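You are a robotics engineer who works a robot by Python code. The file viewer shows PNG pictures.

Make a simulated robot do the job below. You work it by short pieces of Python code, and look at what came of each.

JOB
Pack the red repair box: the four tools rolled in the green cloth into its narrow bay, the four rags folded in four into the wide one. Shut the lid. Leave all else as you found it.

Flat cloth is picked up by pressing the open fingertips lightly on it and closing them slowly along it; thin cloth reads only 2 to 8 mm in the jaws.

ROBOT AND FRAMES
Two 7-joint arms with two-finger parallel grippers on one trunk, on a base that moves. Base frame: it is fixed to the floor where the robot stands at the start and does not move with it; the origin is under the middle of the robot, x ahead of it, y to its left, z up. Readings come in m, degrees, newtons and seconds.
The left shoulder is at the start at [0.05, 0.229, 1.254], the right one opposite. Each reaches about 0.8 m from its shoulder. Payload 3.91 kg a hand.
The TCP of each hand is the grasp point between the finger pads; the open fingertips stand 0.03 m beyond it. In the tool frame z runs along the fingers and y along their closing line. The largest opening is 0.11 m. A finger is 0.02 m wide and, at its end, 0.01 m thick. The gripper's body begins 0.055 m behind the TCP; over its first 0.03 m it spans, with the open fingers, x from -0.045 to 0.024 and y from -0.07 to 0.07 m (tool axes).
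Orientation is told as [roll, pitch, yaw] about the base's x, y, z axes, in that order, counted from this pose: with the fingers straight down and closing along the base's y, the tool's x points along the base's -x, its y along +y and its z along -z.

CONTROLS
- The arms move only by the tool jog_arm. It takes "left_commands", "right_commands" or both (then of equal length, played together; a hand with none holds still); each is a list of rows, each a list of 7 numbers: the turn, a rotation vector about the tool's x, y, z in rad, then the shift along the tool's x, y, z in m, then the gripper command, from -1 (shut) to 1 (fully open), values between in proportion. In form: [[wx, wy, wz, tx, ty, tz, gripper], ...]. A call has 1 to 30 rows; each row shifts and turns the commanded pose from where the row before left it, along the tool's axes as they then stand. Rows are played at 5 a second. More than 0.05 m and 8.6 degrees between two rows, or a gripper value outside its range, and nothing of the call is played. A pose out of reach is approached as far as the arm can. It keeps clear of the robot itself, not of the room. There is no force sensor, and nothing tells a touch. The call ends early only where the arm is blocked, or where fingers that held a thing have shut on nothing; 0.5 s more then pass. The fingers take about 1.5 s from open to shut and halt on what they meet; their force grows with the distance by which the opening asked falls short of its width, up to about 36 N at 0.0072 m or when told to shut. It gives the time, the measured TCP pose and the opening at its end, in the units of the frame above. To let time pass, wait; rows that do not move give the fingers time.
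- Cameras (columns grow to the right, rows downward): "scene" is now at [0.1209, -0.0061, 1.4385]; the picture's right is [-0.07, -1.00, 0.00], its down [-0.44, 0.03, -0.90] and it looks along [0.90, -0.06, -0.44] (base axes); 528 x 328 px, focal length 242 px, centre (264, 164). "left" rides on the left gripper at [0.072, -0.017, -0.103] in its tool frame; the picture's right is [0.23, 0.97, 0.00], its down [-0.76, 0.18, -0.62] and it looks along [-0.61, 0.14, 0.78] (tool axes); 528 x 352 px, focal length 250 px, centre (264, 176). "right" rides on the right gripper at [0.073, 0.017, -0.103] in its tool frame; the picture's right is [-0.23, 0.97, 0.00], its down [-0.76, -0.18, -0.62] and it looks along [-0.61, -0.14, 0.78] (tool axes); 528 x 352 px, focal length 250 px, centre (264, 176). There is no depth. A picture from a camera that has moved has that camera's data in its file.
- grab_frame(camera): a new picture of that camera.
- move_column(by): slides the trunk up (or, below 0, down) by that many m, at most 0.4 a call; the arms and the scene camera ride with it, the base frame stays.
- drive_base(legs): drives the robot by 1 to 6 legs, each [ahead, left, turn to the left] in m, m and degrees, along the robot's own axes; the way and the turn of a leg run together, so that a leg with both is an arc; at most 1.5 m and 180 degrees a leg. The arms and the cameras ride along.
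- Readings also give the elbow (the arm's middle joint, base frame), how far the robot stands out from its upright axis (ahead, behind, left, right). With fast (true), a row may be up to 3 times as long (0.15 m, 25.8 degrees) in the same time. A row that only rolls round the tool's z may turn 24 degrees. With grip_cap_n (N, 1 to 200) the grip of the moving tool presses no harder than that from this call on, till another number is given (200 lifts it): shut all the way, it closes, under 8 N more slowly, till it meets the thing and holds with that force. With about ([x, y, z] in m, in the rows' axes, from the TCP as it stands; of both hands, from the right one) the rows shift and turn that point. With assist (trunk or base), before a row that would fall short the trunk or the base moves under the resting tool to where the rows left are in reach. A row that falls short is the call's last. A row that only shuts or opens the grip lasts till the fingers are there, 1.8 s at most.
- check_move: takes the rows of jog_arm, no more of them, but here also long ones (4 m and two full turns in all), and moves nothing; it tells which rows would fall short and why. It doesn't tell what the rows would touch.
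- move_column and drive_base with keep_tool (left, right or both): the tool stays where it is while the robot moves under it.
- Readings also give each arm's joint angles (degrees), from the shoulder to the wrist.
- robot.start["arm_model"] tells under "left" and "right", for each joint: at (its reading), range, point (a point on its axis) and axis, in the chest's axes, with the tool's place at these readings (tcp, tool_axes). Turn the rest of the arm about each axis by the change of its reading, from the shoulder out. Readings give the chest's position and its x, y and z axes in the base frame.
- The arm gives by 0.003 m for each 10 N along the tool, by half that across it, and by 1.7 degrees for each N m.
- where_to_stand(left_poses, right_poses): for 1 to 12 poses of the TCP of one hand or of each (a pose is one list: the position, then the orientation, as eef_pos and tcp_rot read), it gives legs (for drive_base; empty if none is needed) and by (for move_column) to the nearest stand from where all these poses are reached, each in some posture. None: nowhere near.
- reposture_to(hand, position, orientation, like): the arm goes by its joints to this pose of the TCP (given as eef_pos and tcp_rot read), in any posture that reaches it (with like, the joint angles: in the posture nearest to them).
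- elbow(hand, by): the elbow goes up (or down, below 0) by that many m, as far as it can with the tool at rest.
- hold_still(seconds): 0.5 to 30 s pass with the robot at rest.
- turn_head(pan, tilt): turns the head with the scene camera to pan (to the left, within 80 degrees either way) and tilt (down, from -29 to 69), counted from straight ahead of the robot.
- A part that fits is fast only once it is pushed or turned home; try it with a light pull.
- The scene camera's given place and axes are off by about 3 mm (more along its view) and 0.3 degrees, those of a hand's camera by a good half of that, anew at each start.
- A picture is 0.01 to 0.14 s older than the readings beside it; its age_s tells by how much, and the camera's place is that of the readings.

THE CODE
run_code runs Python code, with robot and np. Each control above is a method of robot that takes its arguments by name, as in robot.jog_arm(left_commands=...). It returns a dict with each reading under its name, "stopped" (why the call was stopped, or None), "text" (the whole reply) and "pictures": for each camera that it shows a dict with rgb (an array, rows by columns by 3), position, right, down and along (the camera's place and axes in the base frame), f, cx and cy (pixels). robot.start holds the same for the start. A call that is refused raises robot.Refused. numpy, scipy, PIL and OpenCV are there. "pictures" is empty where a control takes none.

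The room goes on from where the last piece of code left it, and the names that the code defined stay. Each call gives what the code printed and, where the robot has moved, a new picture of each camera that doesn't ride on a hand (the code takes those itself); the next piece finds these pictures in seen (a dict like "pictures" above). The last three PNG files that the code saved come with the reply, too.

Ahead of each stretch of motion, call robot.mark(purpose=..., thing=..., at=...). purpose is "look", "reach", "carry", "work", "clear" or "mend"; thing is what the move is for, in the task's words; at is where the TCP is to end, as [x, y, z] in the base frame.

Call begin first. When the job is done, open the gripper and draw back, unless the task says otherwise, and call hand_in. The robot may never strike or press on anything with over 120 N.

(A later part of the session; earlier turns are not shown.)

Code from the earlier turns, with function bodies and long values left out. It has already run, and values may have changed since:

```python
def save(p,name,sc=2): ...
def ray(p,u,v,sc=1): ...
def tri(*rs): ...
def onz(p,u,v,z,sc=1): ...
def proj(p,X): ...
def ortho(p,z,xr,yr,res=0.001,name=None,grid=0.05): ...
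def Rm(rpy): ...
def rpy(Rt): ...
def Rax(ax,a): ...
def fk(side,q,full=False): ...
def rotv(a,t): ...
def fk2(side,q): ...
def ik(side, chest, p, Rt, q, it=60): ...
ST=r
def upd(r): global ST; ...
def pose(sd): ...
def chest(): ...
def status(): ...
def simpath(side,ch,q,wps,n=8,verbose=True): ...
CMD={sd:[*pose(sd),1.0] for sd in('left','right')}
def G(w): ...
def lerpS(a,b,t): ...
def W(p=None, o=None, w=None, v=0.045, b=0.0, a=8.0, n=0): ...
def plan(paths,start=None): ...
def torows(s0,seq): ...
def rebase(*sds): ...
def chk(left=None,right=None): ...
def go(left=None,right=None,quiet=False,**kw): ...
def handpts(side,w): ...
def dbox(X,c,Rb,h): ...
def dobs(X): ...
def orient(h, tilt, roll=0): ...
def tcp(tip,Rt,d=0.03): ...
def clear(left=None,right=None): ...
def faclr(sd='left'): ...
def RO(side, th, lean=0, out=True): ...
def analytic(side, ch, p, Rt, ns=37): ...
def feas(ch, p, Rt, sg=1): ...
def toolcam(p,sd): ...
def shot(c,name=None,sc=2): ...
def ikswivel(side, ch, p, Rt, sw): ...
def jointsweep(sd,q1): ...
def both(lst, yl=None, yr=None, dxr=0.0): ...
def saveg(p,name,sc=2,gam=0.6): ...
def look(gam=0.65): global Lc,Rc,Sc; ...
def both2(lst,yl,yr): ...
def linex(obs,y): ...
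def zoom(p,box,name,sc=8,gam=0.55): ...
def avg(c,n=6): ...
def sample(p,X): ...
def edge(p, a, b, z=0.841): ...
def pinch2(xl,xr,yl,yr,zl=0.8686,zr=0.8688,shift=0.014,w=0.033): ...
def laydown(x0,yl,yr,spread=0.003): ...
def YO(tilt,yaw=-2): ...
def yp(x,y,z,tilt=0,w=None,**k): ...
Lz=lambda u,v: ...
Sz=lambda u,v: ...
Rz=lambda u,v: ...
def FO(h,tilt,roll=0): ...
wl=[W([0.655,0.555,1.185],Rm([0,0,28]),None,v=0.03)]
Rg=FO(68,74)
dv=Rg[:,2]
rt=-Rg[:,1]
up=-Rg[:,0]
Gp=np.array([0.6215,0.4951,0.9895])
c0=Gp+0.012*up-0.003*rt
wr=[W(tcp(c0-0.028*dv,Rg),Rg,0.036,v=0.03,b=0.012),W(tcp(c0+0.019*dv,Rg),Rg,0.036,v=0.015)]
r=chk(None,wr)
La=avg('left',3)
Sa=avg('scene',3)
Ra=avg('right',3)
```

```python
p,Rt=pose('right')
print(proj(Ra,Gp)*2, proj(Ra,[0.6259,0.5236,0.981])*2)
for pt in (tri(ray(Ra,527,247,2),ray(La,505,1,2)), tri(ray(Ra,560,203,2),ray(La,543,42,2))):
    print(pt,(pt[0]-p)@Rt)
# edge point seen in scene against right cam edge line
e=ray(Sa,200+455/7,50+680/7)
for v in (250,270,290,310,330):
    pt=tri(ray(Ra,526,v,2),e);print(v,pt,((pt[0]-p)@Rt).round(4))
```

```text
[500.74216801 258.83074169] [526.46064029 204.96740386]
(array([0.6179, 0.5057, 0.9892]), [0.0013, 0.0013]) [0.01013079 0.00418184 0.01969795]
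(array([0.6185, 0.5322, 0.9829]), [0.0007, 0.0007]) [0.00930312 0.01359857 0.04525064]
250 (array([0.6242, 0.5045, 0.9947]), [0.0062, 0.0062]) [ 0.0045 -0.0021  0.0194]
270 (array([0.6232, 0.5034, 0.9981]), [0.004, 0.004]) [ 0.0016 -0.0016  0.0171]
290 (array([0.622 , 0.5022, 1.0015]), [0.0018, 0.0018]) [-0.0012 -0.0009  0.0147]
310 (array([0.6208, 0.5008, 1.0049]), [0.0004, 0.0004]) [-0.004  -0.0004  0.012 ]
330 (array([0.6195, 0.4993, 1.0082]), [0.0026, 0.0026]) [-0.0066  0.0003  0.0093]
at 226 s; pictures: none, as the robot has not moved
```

```python
p0,Rg=CMD['right'][0].copy(),CMD['right'][1].copy()
p1=p0+Rg@np.array([0.0,0.003,0.007])
go(None,[W(p1,Rg,0.02,n=2),W(w=0.0)])
La=avg('left',3);Sa=avg('scene',3);Ra=avg('right',3)
saveg(Ra,'b.png',2,0.55);zoom(Sa,(200,50,330,190),'c.png',7,0.6)
# plan of the spread
def RF(h,tilt): return FO(h,tilt,-90)
wl=[W([0.69,0.575,1.17],Rm([0,0,14]),None,v=0.03,b=0.03),W([0.72,0.58,1.15],Rm([0,0,0]),None,v=0.03)]
wr=[W(tcp([0.665,0.45,1.05],FO(45,66,-45)),FO(45,66,-45)),W(tcp([0.72,0.41,1.12],RF(22,58)),RF(22,58))]
r=chk(wl,wr)
print(simpath('right',chest(),np.array(ST['right_joint angles']),[(w['p'],w['o']) for w in wr]))
```

```text
right rows 3 [0.616  0.4963 1.0033] [-0.3, -73.9, 68.2] err mm [ 0.3 -0.5  1.2] deg 0.2 w 0.0019 q [90.0, 38.1, -104.7, 111.4, 19.8, -5.9, 66.1] elb [0.445, 0.0538, 1.129] cz 1.1336 t 227.8
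rows 11 | every row is in reach
[0.646 0.431 1.062] [-57.8  -40.24 112.87] err 0.0000 [ 122.   37. -126.  120.   20.  -23.   52.] elb [0.41 0.06 1.26]
[0.696 0.4   1.136] [-58.  -0. 112.] err 0.0002 [ 149.   16. -144.  109.   60.  -21.    8.] elb [0.36 0.16 1.38]
(array([ 148.86363427,   15.85296168, -144.        ,  109.0997521 ,
         60.13352089,  -21.07900961,    7.6115642 ]), np.float64(0.00019422675501412656))
at 228 s; pictures: scene, b.png, c.png
```

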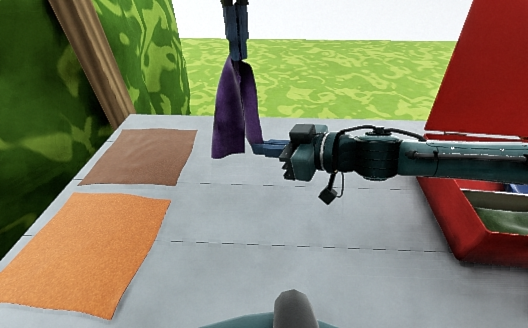

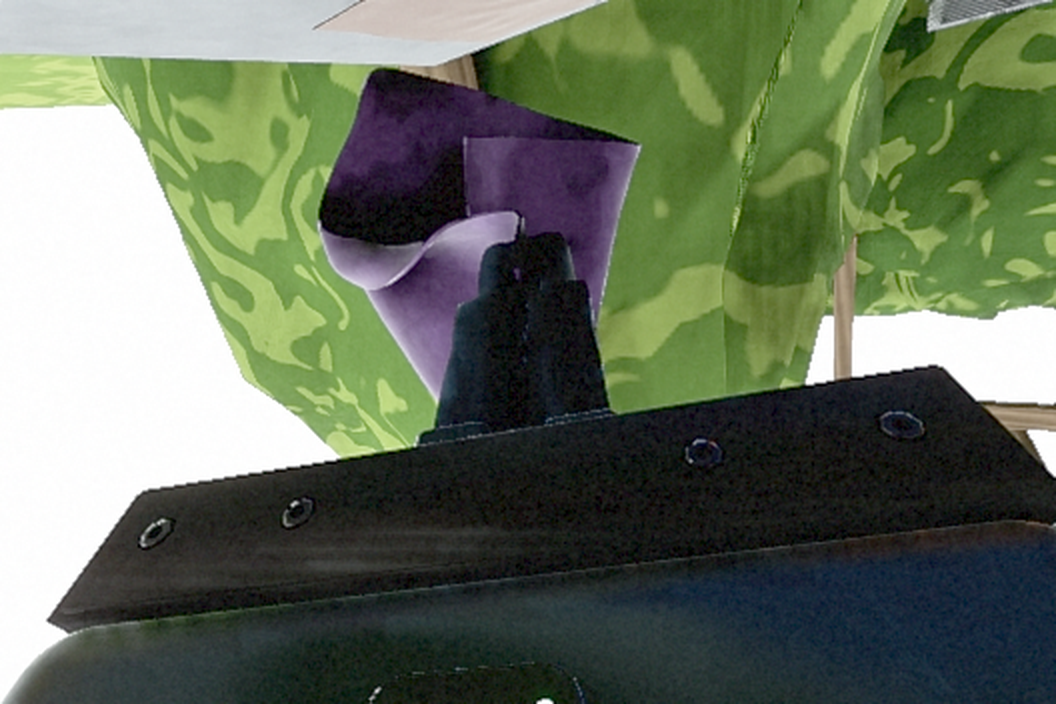

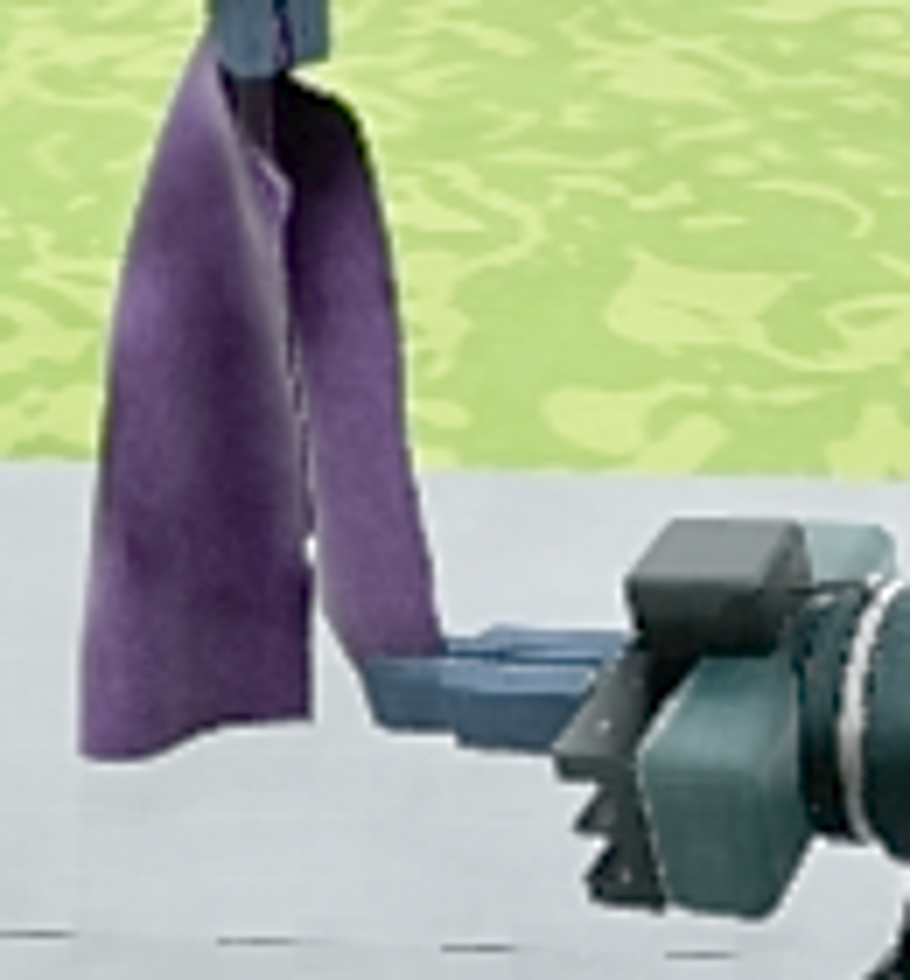

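```python
wr=[W(tcp([0.665,0.45,1.05],FO(45,62,-45)),FO(45,62,-45)),W(tcp([0.72,0.412,1.12],RF(20,50)),RF(20,50))]
r=chk(wl,wr)
if 'every row' in r['text']:
    robot.mark(purpose='work',thing='purple rag',at=list(wr[-1]['p']))
    go(wl,wr)
La=avg('left',3);Sa=avg('scene',3);Ra=avg('right',3)
saveg(La,'a.png',2,0.7);saveg(Ra,'b.png',2,0.6);saveg(Sa,'c.png',3,0.6)
```

```text
rows 11 | every row is in reach
left rows 11 [0.7198 0.5799 1.1491] [-0.1, -0.2, 0.0] err mm [-0.2 -0.1 -0.9] deg 0.2 w 0.0025 q [119.7, 11.5, -110.8, 47.9, 120.8, -99.2, 34.1] elb [0.4658, 0.731, 1.2798] cz 1.1337 t 231.2
right rows 11 [0.6989 0.4033 1.1404] [-49.9, 0.0, 110.1] err mm [ 0.5 -0.8  1.1] deg 0.1 w 0.0019 q [149.3, 13.6, -142.9, 103.0, 95.9, -23.5, -24.2] elb [0.359, 0.1699, 1.387] cz 1.1337 t 231.2
at 231 s; pictures: scene, a.png, b.png, c.png
```

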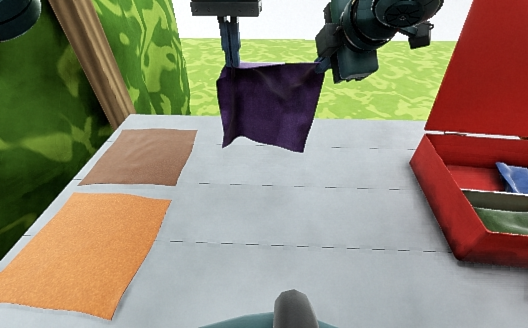

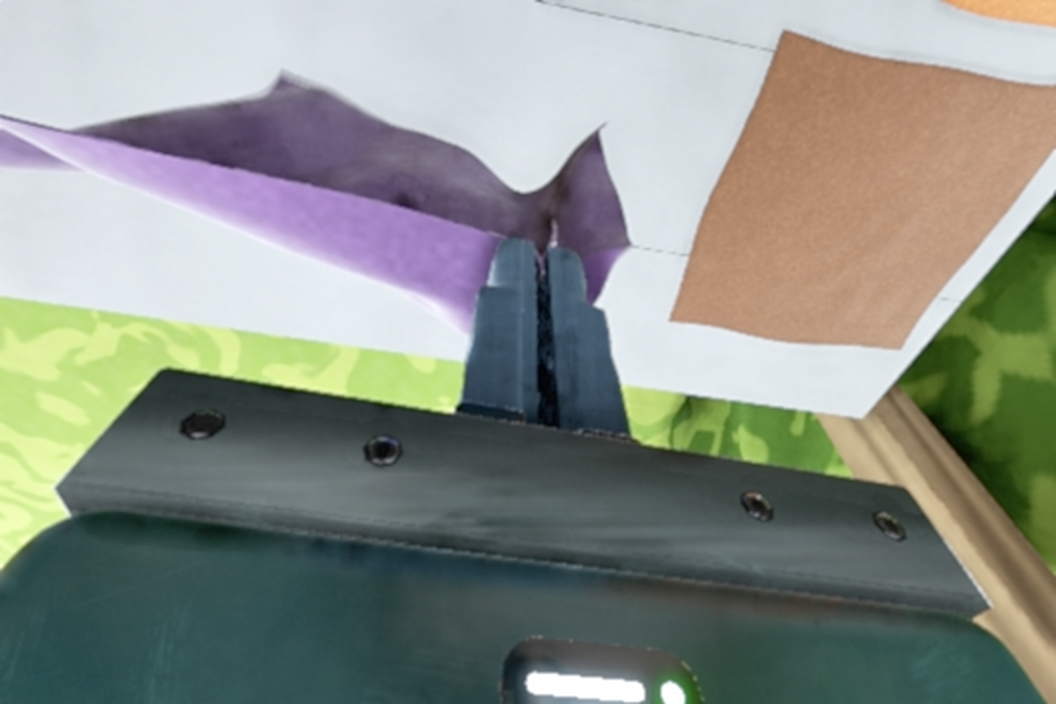

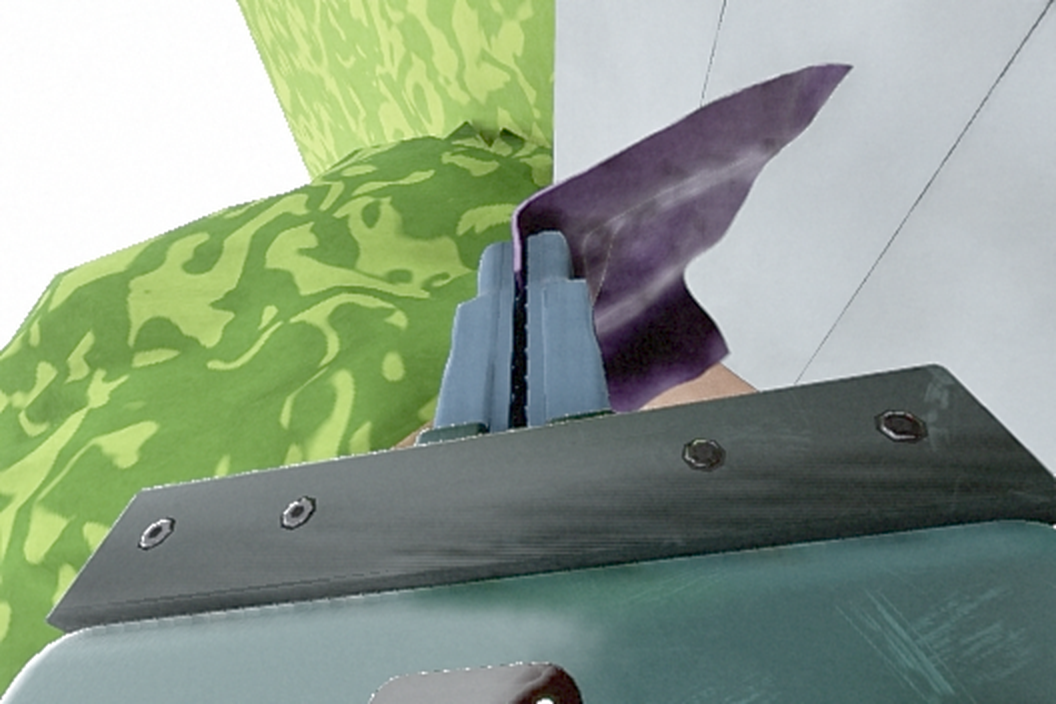

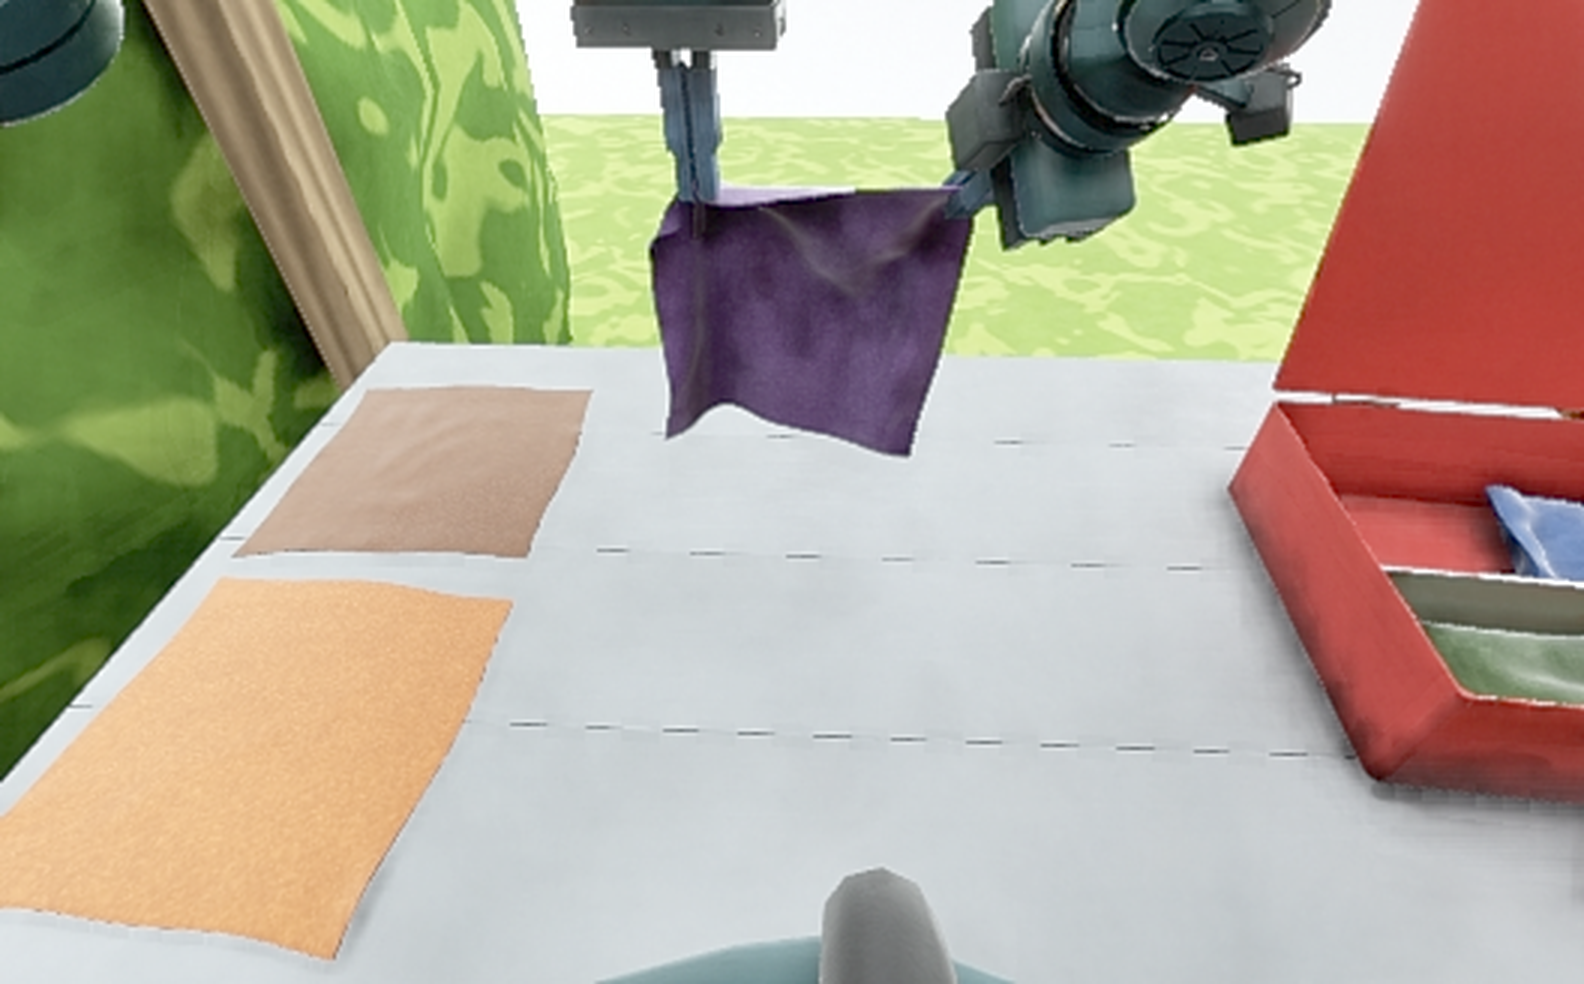

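```python
R00=Rm([0,0,0])
pts=[(0.735,1.085,0.575,50),(0.665,1.035,0.567,48),(0.565,0.925,0.56,45),(0.515,0.862,0.555,42),(0.50,0.845,0.555,42)]
wl=[];wr=[]
for i,(x,z,y,t) in enumerate(pts):
    k=dict(v=0.028,b=0.02) if i<4 else dict(v=0.012)
    wl.append(W([x,y,z+0.03],R00,None,**k))
    wr.append(W(tcp([x+0.002,y-0.168,max(z+0.004,0.853)],RF(22,t)),RF(22,t)))
r=chk(wl,wr);clear(wl,wr)
if 'every row' in r['text']:
    robot.mark(purpose='work',thing='purple rag',at=list(wl[-1]['p']))
    go(wl,wr)
look(0.7)
```

```text
rows 15 | every row is in reach
left box clr 0.371 at row 13/15 body over table 0.090 tips 0.0050
right box clr 0.140 at row 10/15 body over table 0.036 tips 0.0063
left rows 15 [0.4996 0.5548 0.8742] [-0.1, -0.1, -0.2] err mm [-0.4 -0.2 -0.8] deg 0.2 w 0.0025 q [111.7, 25.1, -127.7, 120.0, 94.6, -56.4, 87.1] elb [0.4672, 0.8051, 1.228] cz 1.1332 t 237.4
right rows 15 [0.4834 0.3793 0.8763] [-42.3, 0.0, 111.9] err mm [ 0.  -0.2  1. ] deg 0.3 w 0.0019 q [97.9, 30.5, -130.1, 143.0, 19.2, -73.3, 21.2] elb [0.464, 0.0862, 1.1579] cz 1.1332 t 237.4
at 237 s; pictures: scene, a.png, b.png, c.png
```

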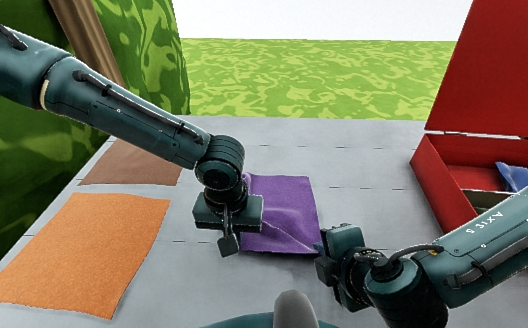

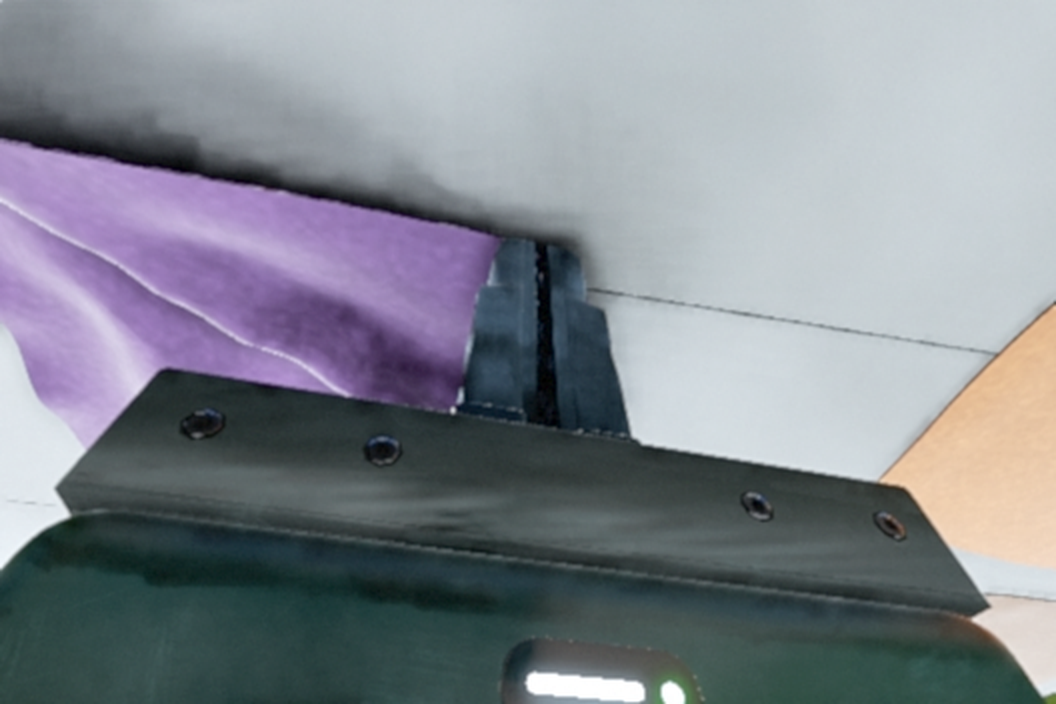

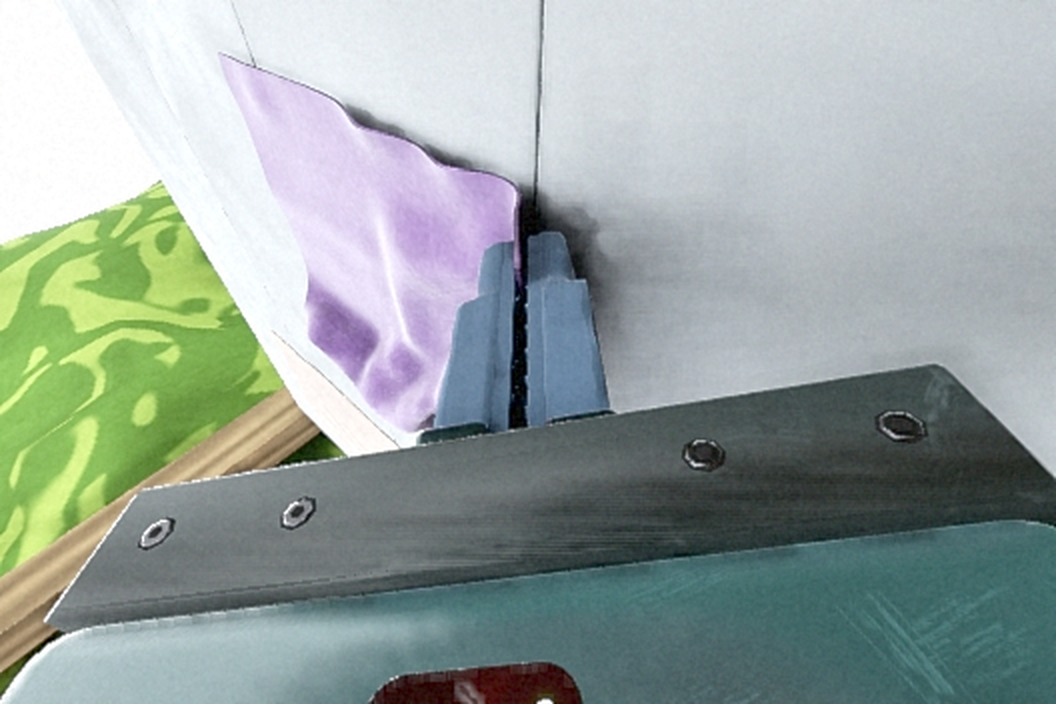

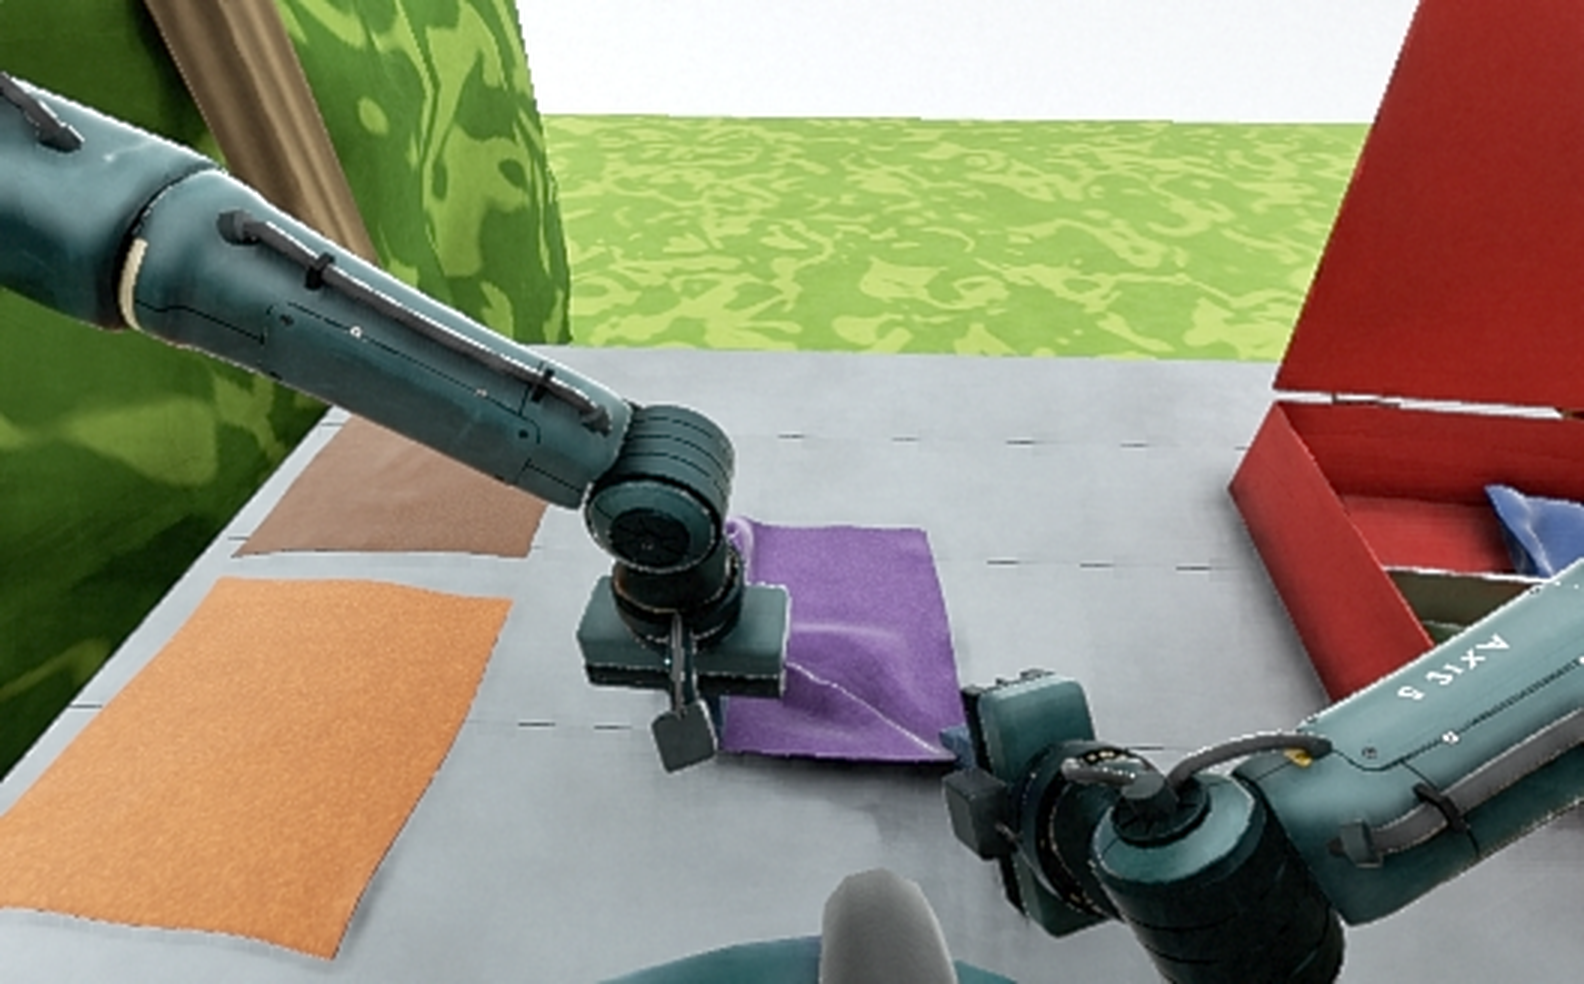

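```python
pr,Rr=CMD['right'][0].copy(),CMD['right'][1].copy()
wl=[W([0.50,0.556,0.8715],R00,None,n=1),W([0.50,0.578,0.8715],R00,0.05,n=5),W([0.502,0.58,0.895],R00,0.052,v=0.02,n=2),W([0.53,0.60,0.95],Rm([0,0,-30]),0.06,b=0.02,a=12),W([0.60,0.615,0.965],RO('left',0),0.06,a=12)]
wr=[W(pr,Rr),W(pr,Rr),W(pr+[0,0,0.003],Rr,0.014),W(pr+[-0.022,-0.014,0.045],RF(18,36),0.03),W([0.60,0.375,0.965],RO('right',0),0.06)]
r=chk(wl,wr);clear(wl,wr)
if 'every row' in r['text']:
    robot.mark(purpose='clear',thing='purple rag',at=[0.60,0.615,0.965])
    go(wl,wr,fast=True)
look(0.7)
```

```text
rows 16 | right hand would fall short: row 9, 10, 11 (row 9: joint 4 at its end (1 is at the shoulder); short by 0.014 m and 1.0 degrees; another posture of the arm reaches the last pose; with assist the robot looks for a place from which the rows are in reach)
left box clr 0.372 at row 0/16 body over table 0.087 tips 0.0015
right box clr 0.151 at row 0/16 body over table 0.036 tips 0.0046
at 237 s; pictures: scene, a.png, b.png, c.png
```

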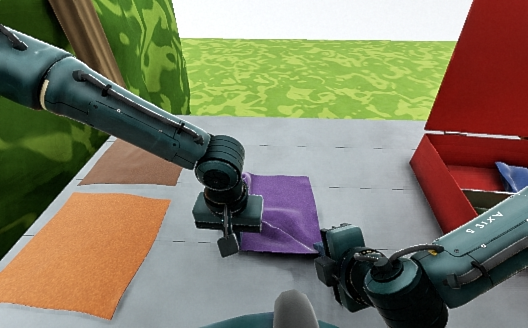

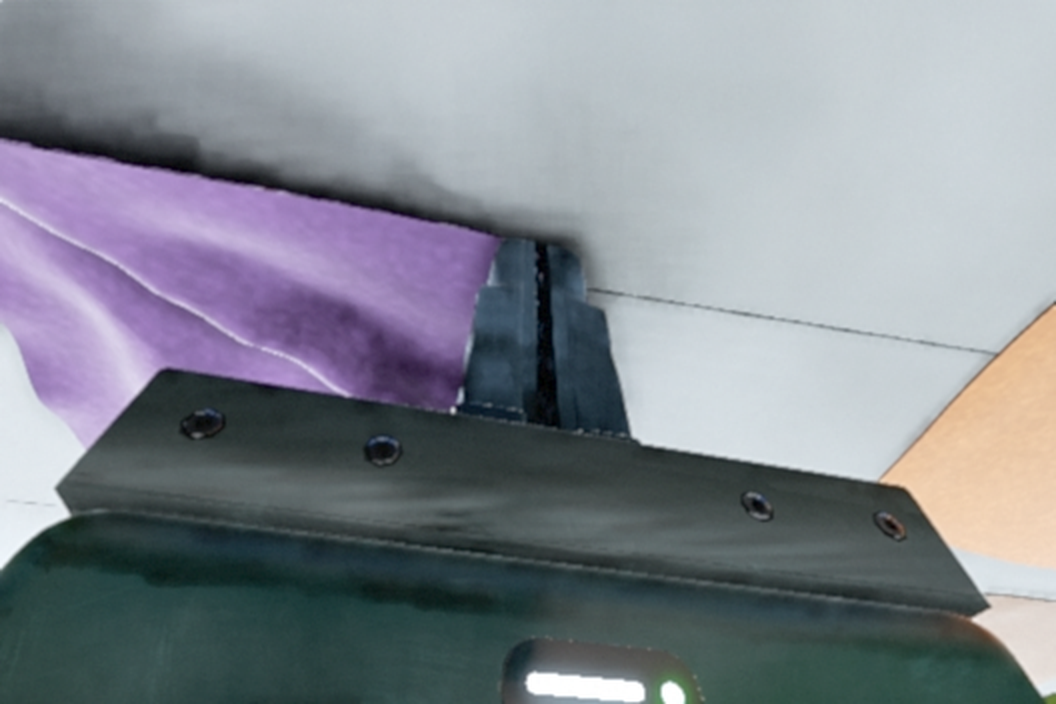

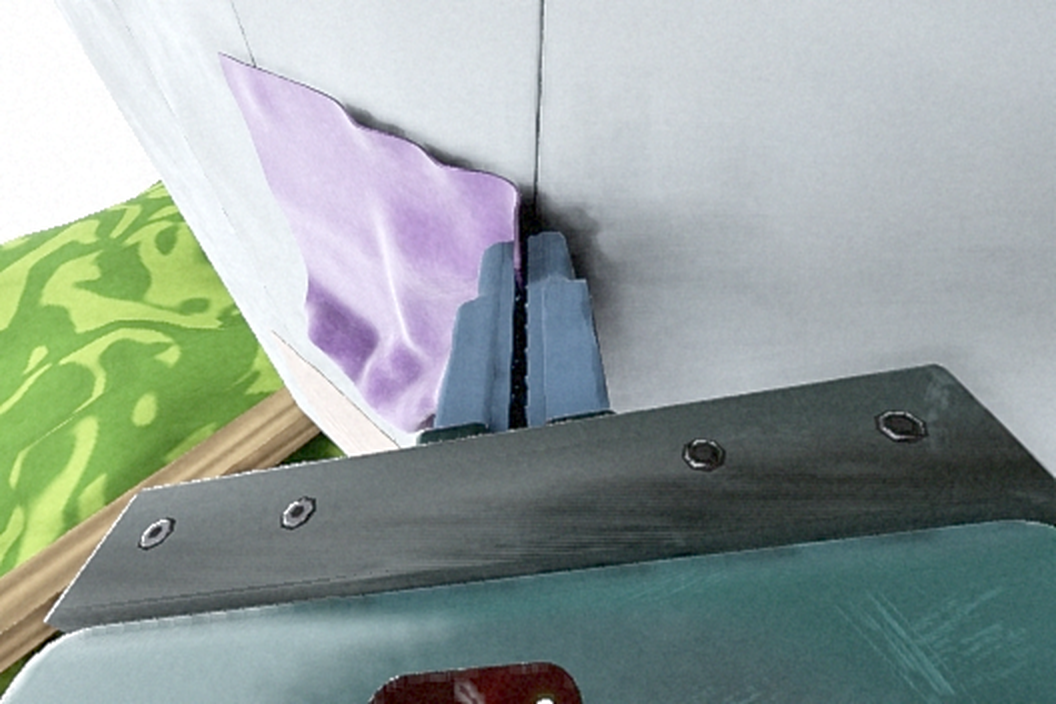

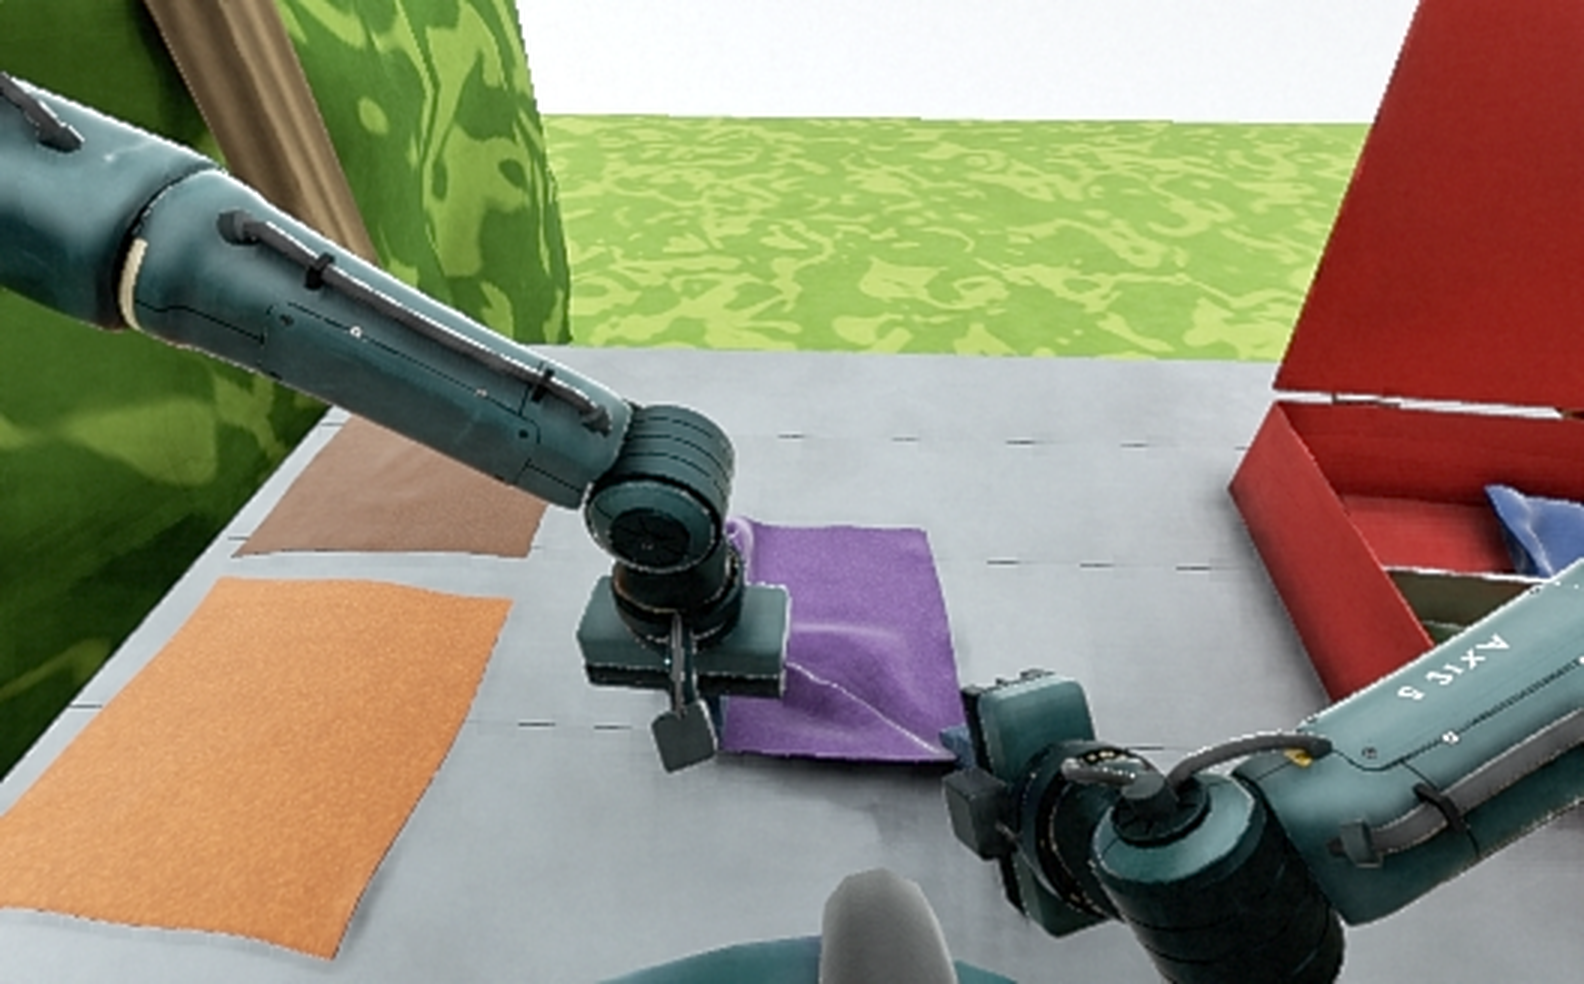

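```python
wl=[W([0.50,0.556,0.8715],R00,None,n=1),W([0.50,0.578,0.8715],R00,0.05,n=5),W([0.502,0.58,0.895],R00,0.052,v=0.02,b=0.01),W([0.53,0.60,0.95],Rm([0,0,-30]),0.06,b=0.02,a=12),W([0.60,0.615,0.965],RO('left',0),0.06,a=12)]
r=chk(wl)
if 'every row' in r['text']:
    robot.mark(purpose='clear',thing='purple rag',at=[0.60,0.615,0.965])
    go(wl,fast=True)
look(0.7)
```

```text
rows 15 | every row is in reach
left rows 15 [0.6004 0.6146 0.9643] [-0.2, 0.0, -90.3] err mm [ 0.4 -0.4 -0.7] deg 0.4 w 0.0605 q [111.8, 36.8, -114.5, 102.3, 105.2, -76.1, -29.9] elb [0.4402, 0.8591, 1.222] cz 1.1335 t 240.8
at 241 s; pictures: scene, a.png, b.png, c.png
```

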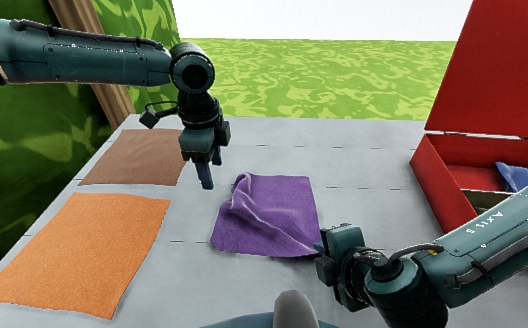

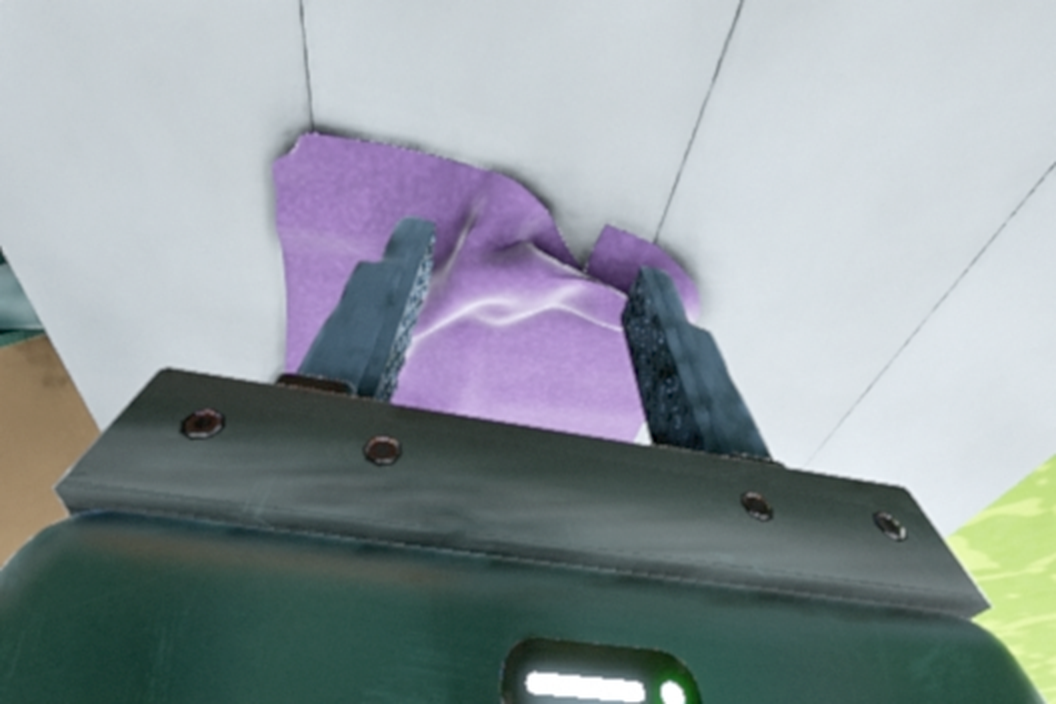

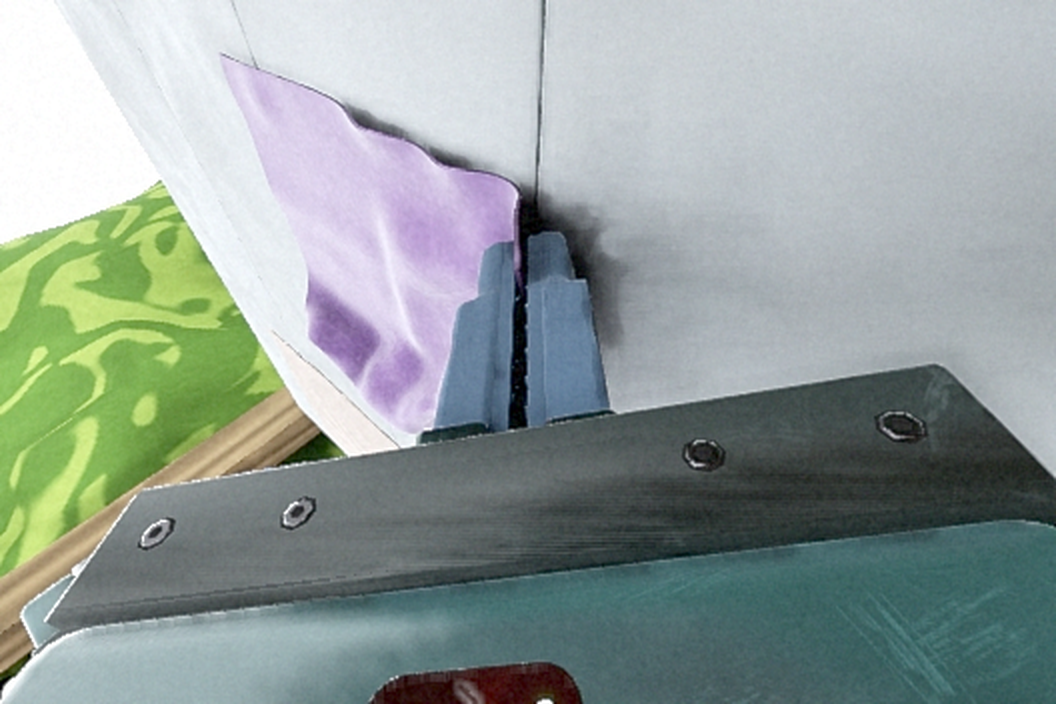

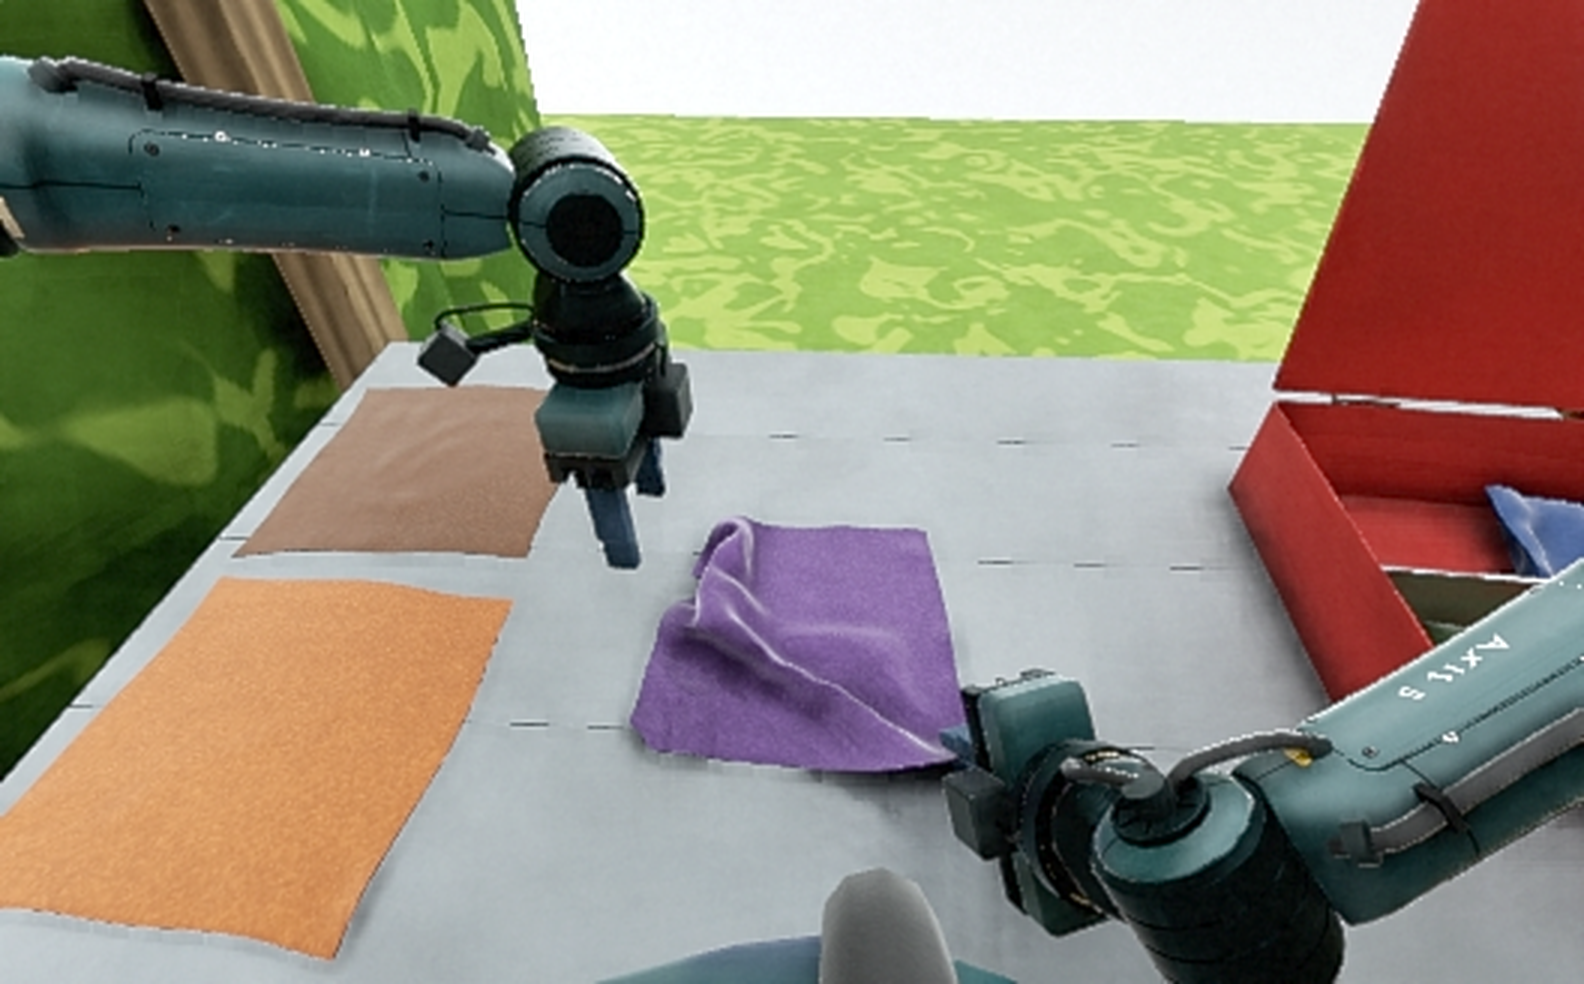

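```python
La=avg('left',4);Sa=avg('scene',4)
ortho(La,0.843,(0.44,0.78),(0.34,0.68),0.00035,'a.png')
ortho(Sa,0.843,(0.44,0.78),(0.34,0.68),0.00035,'b.png')
zoom(La,(125,55,365,225),'c.png',5,0.9)
print(onz(La,608,225,0.843,2),onz(La,657,242,0.843,2),onz(La,583,272,0.843,2))
```

```text
[0.64   0.5992 0.843 ] [0.666  0.5962 0.843 ] [0.6357 0.5722 0.843 ]
at 241 s; pictures: a.png, b.png, c.png
```

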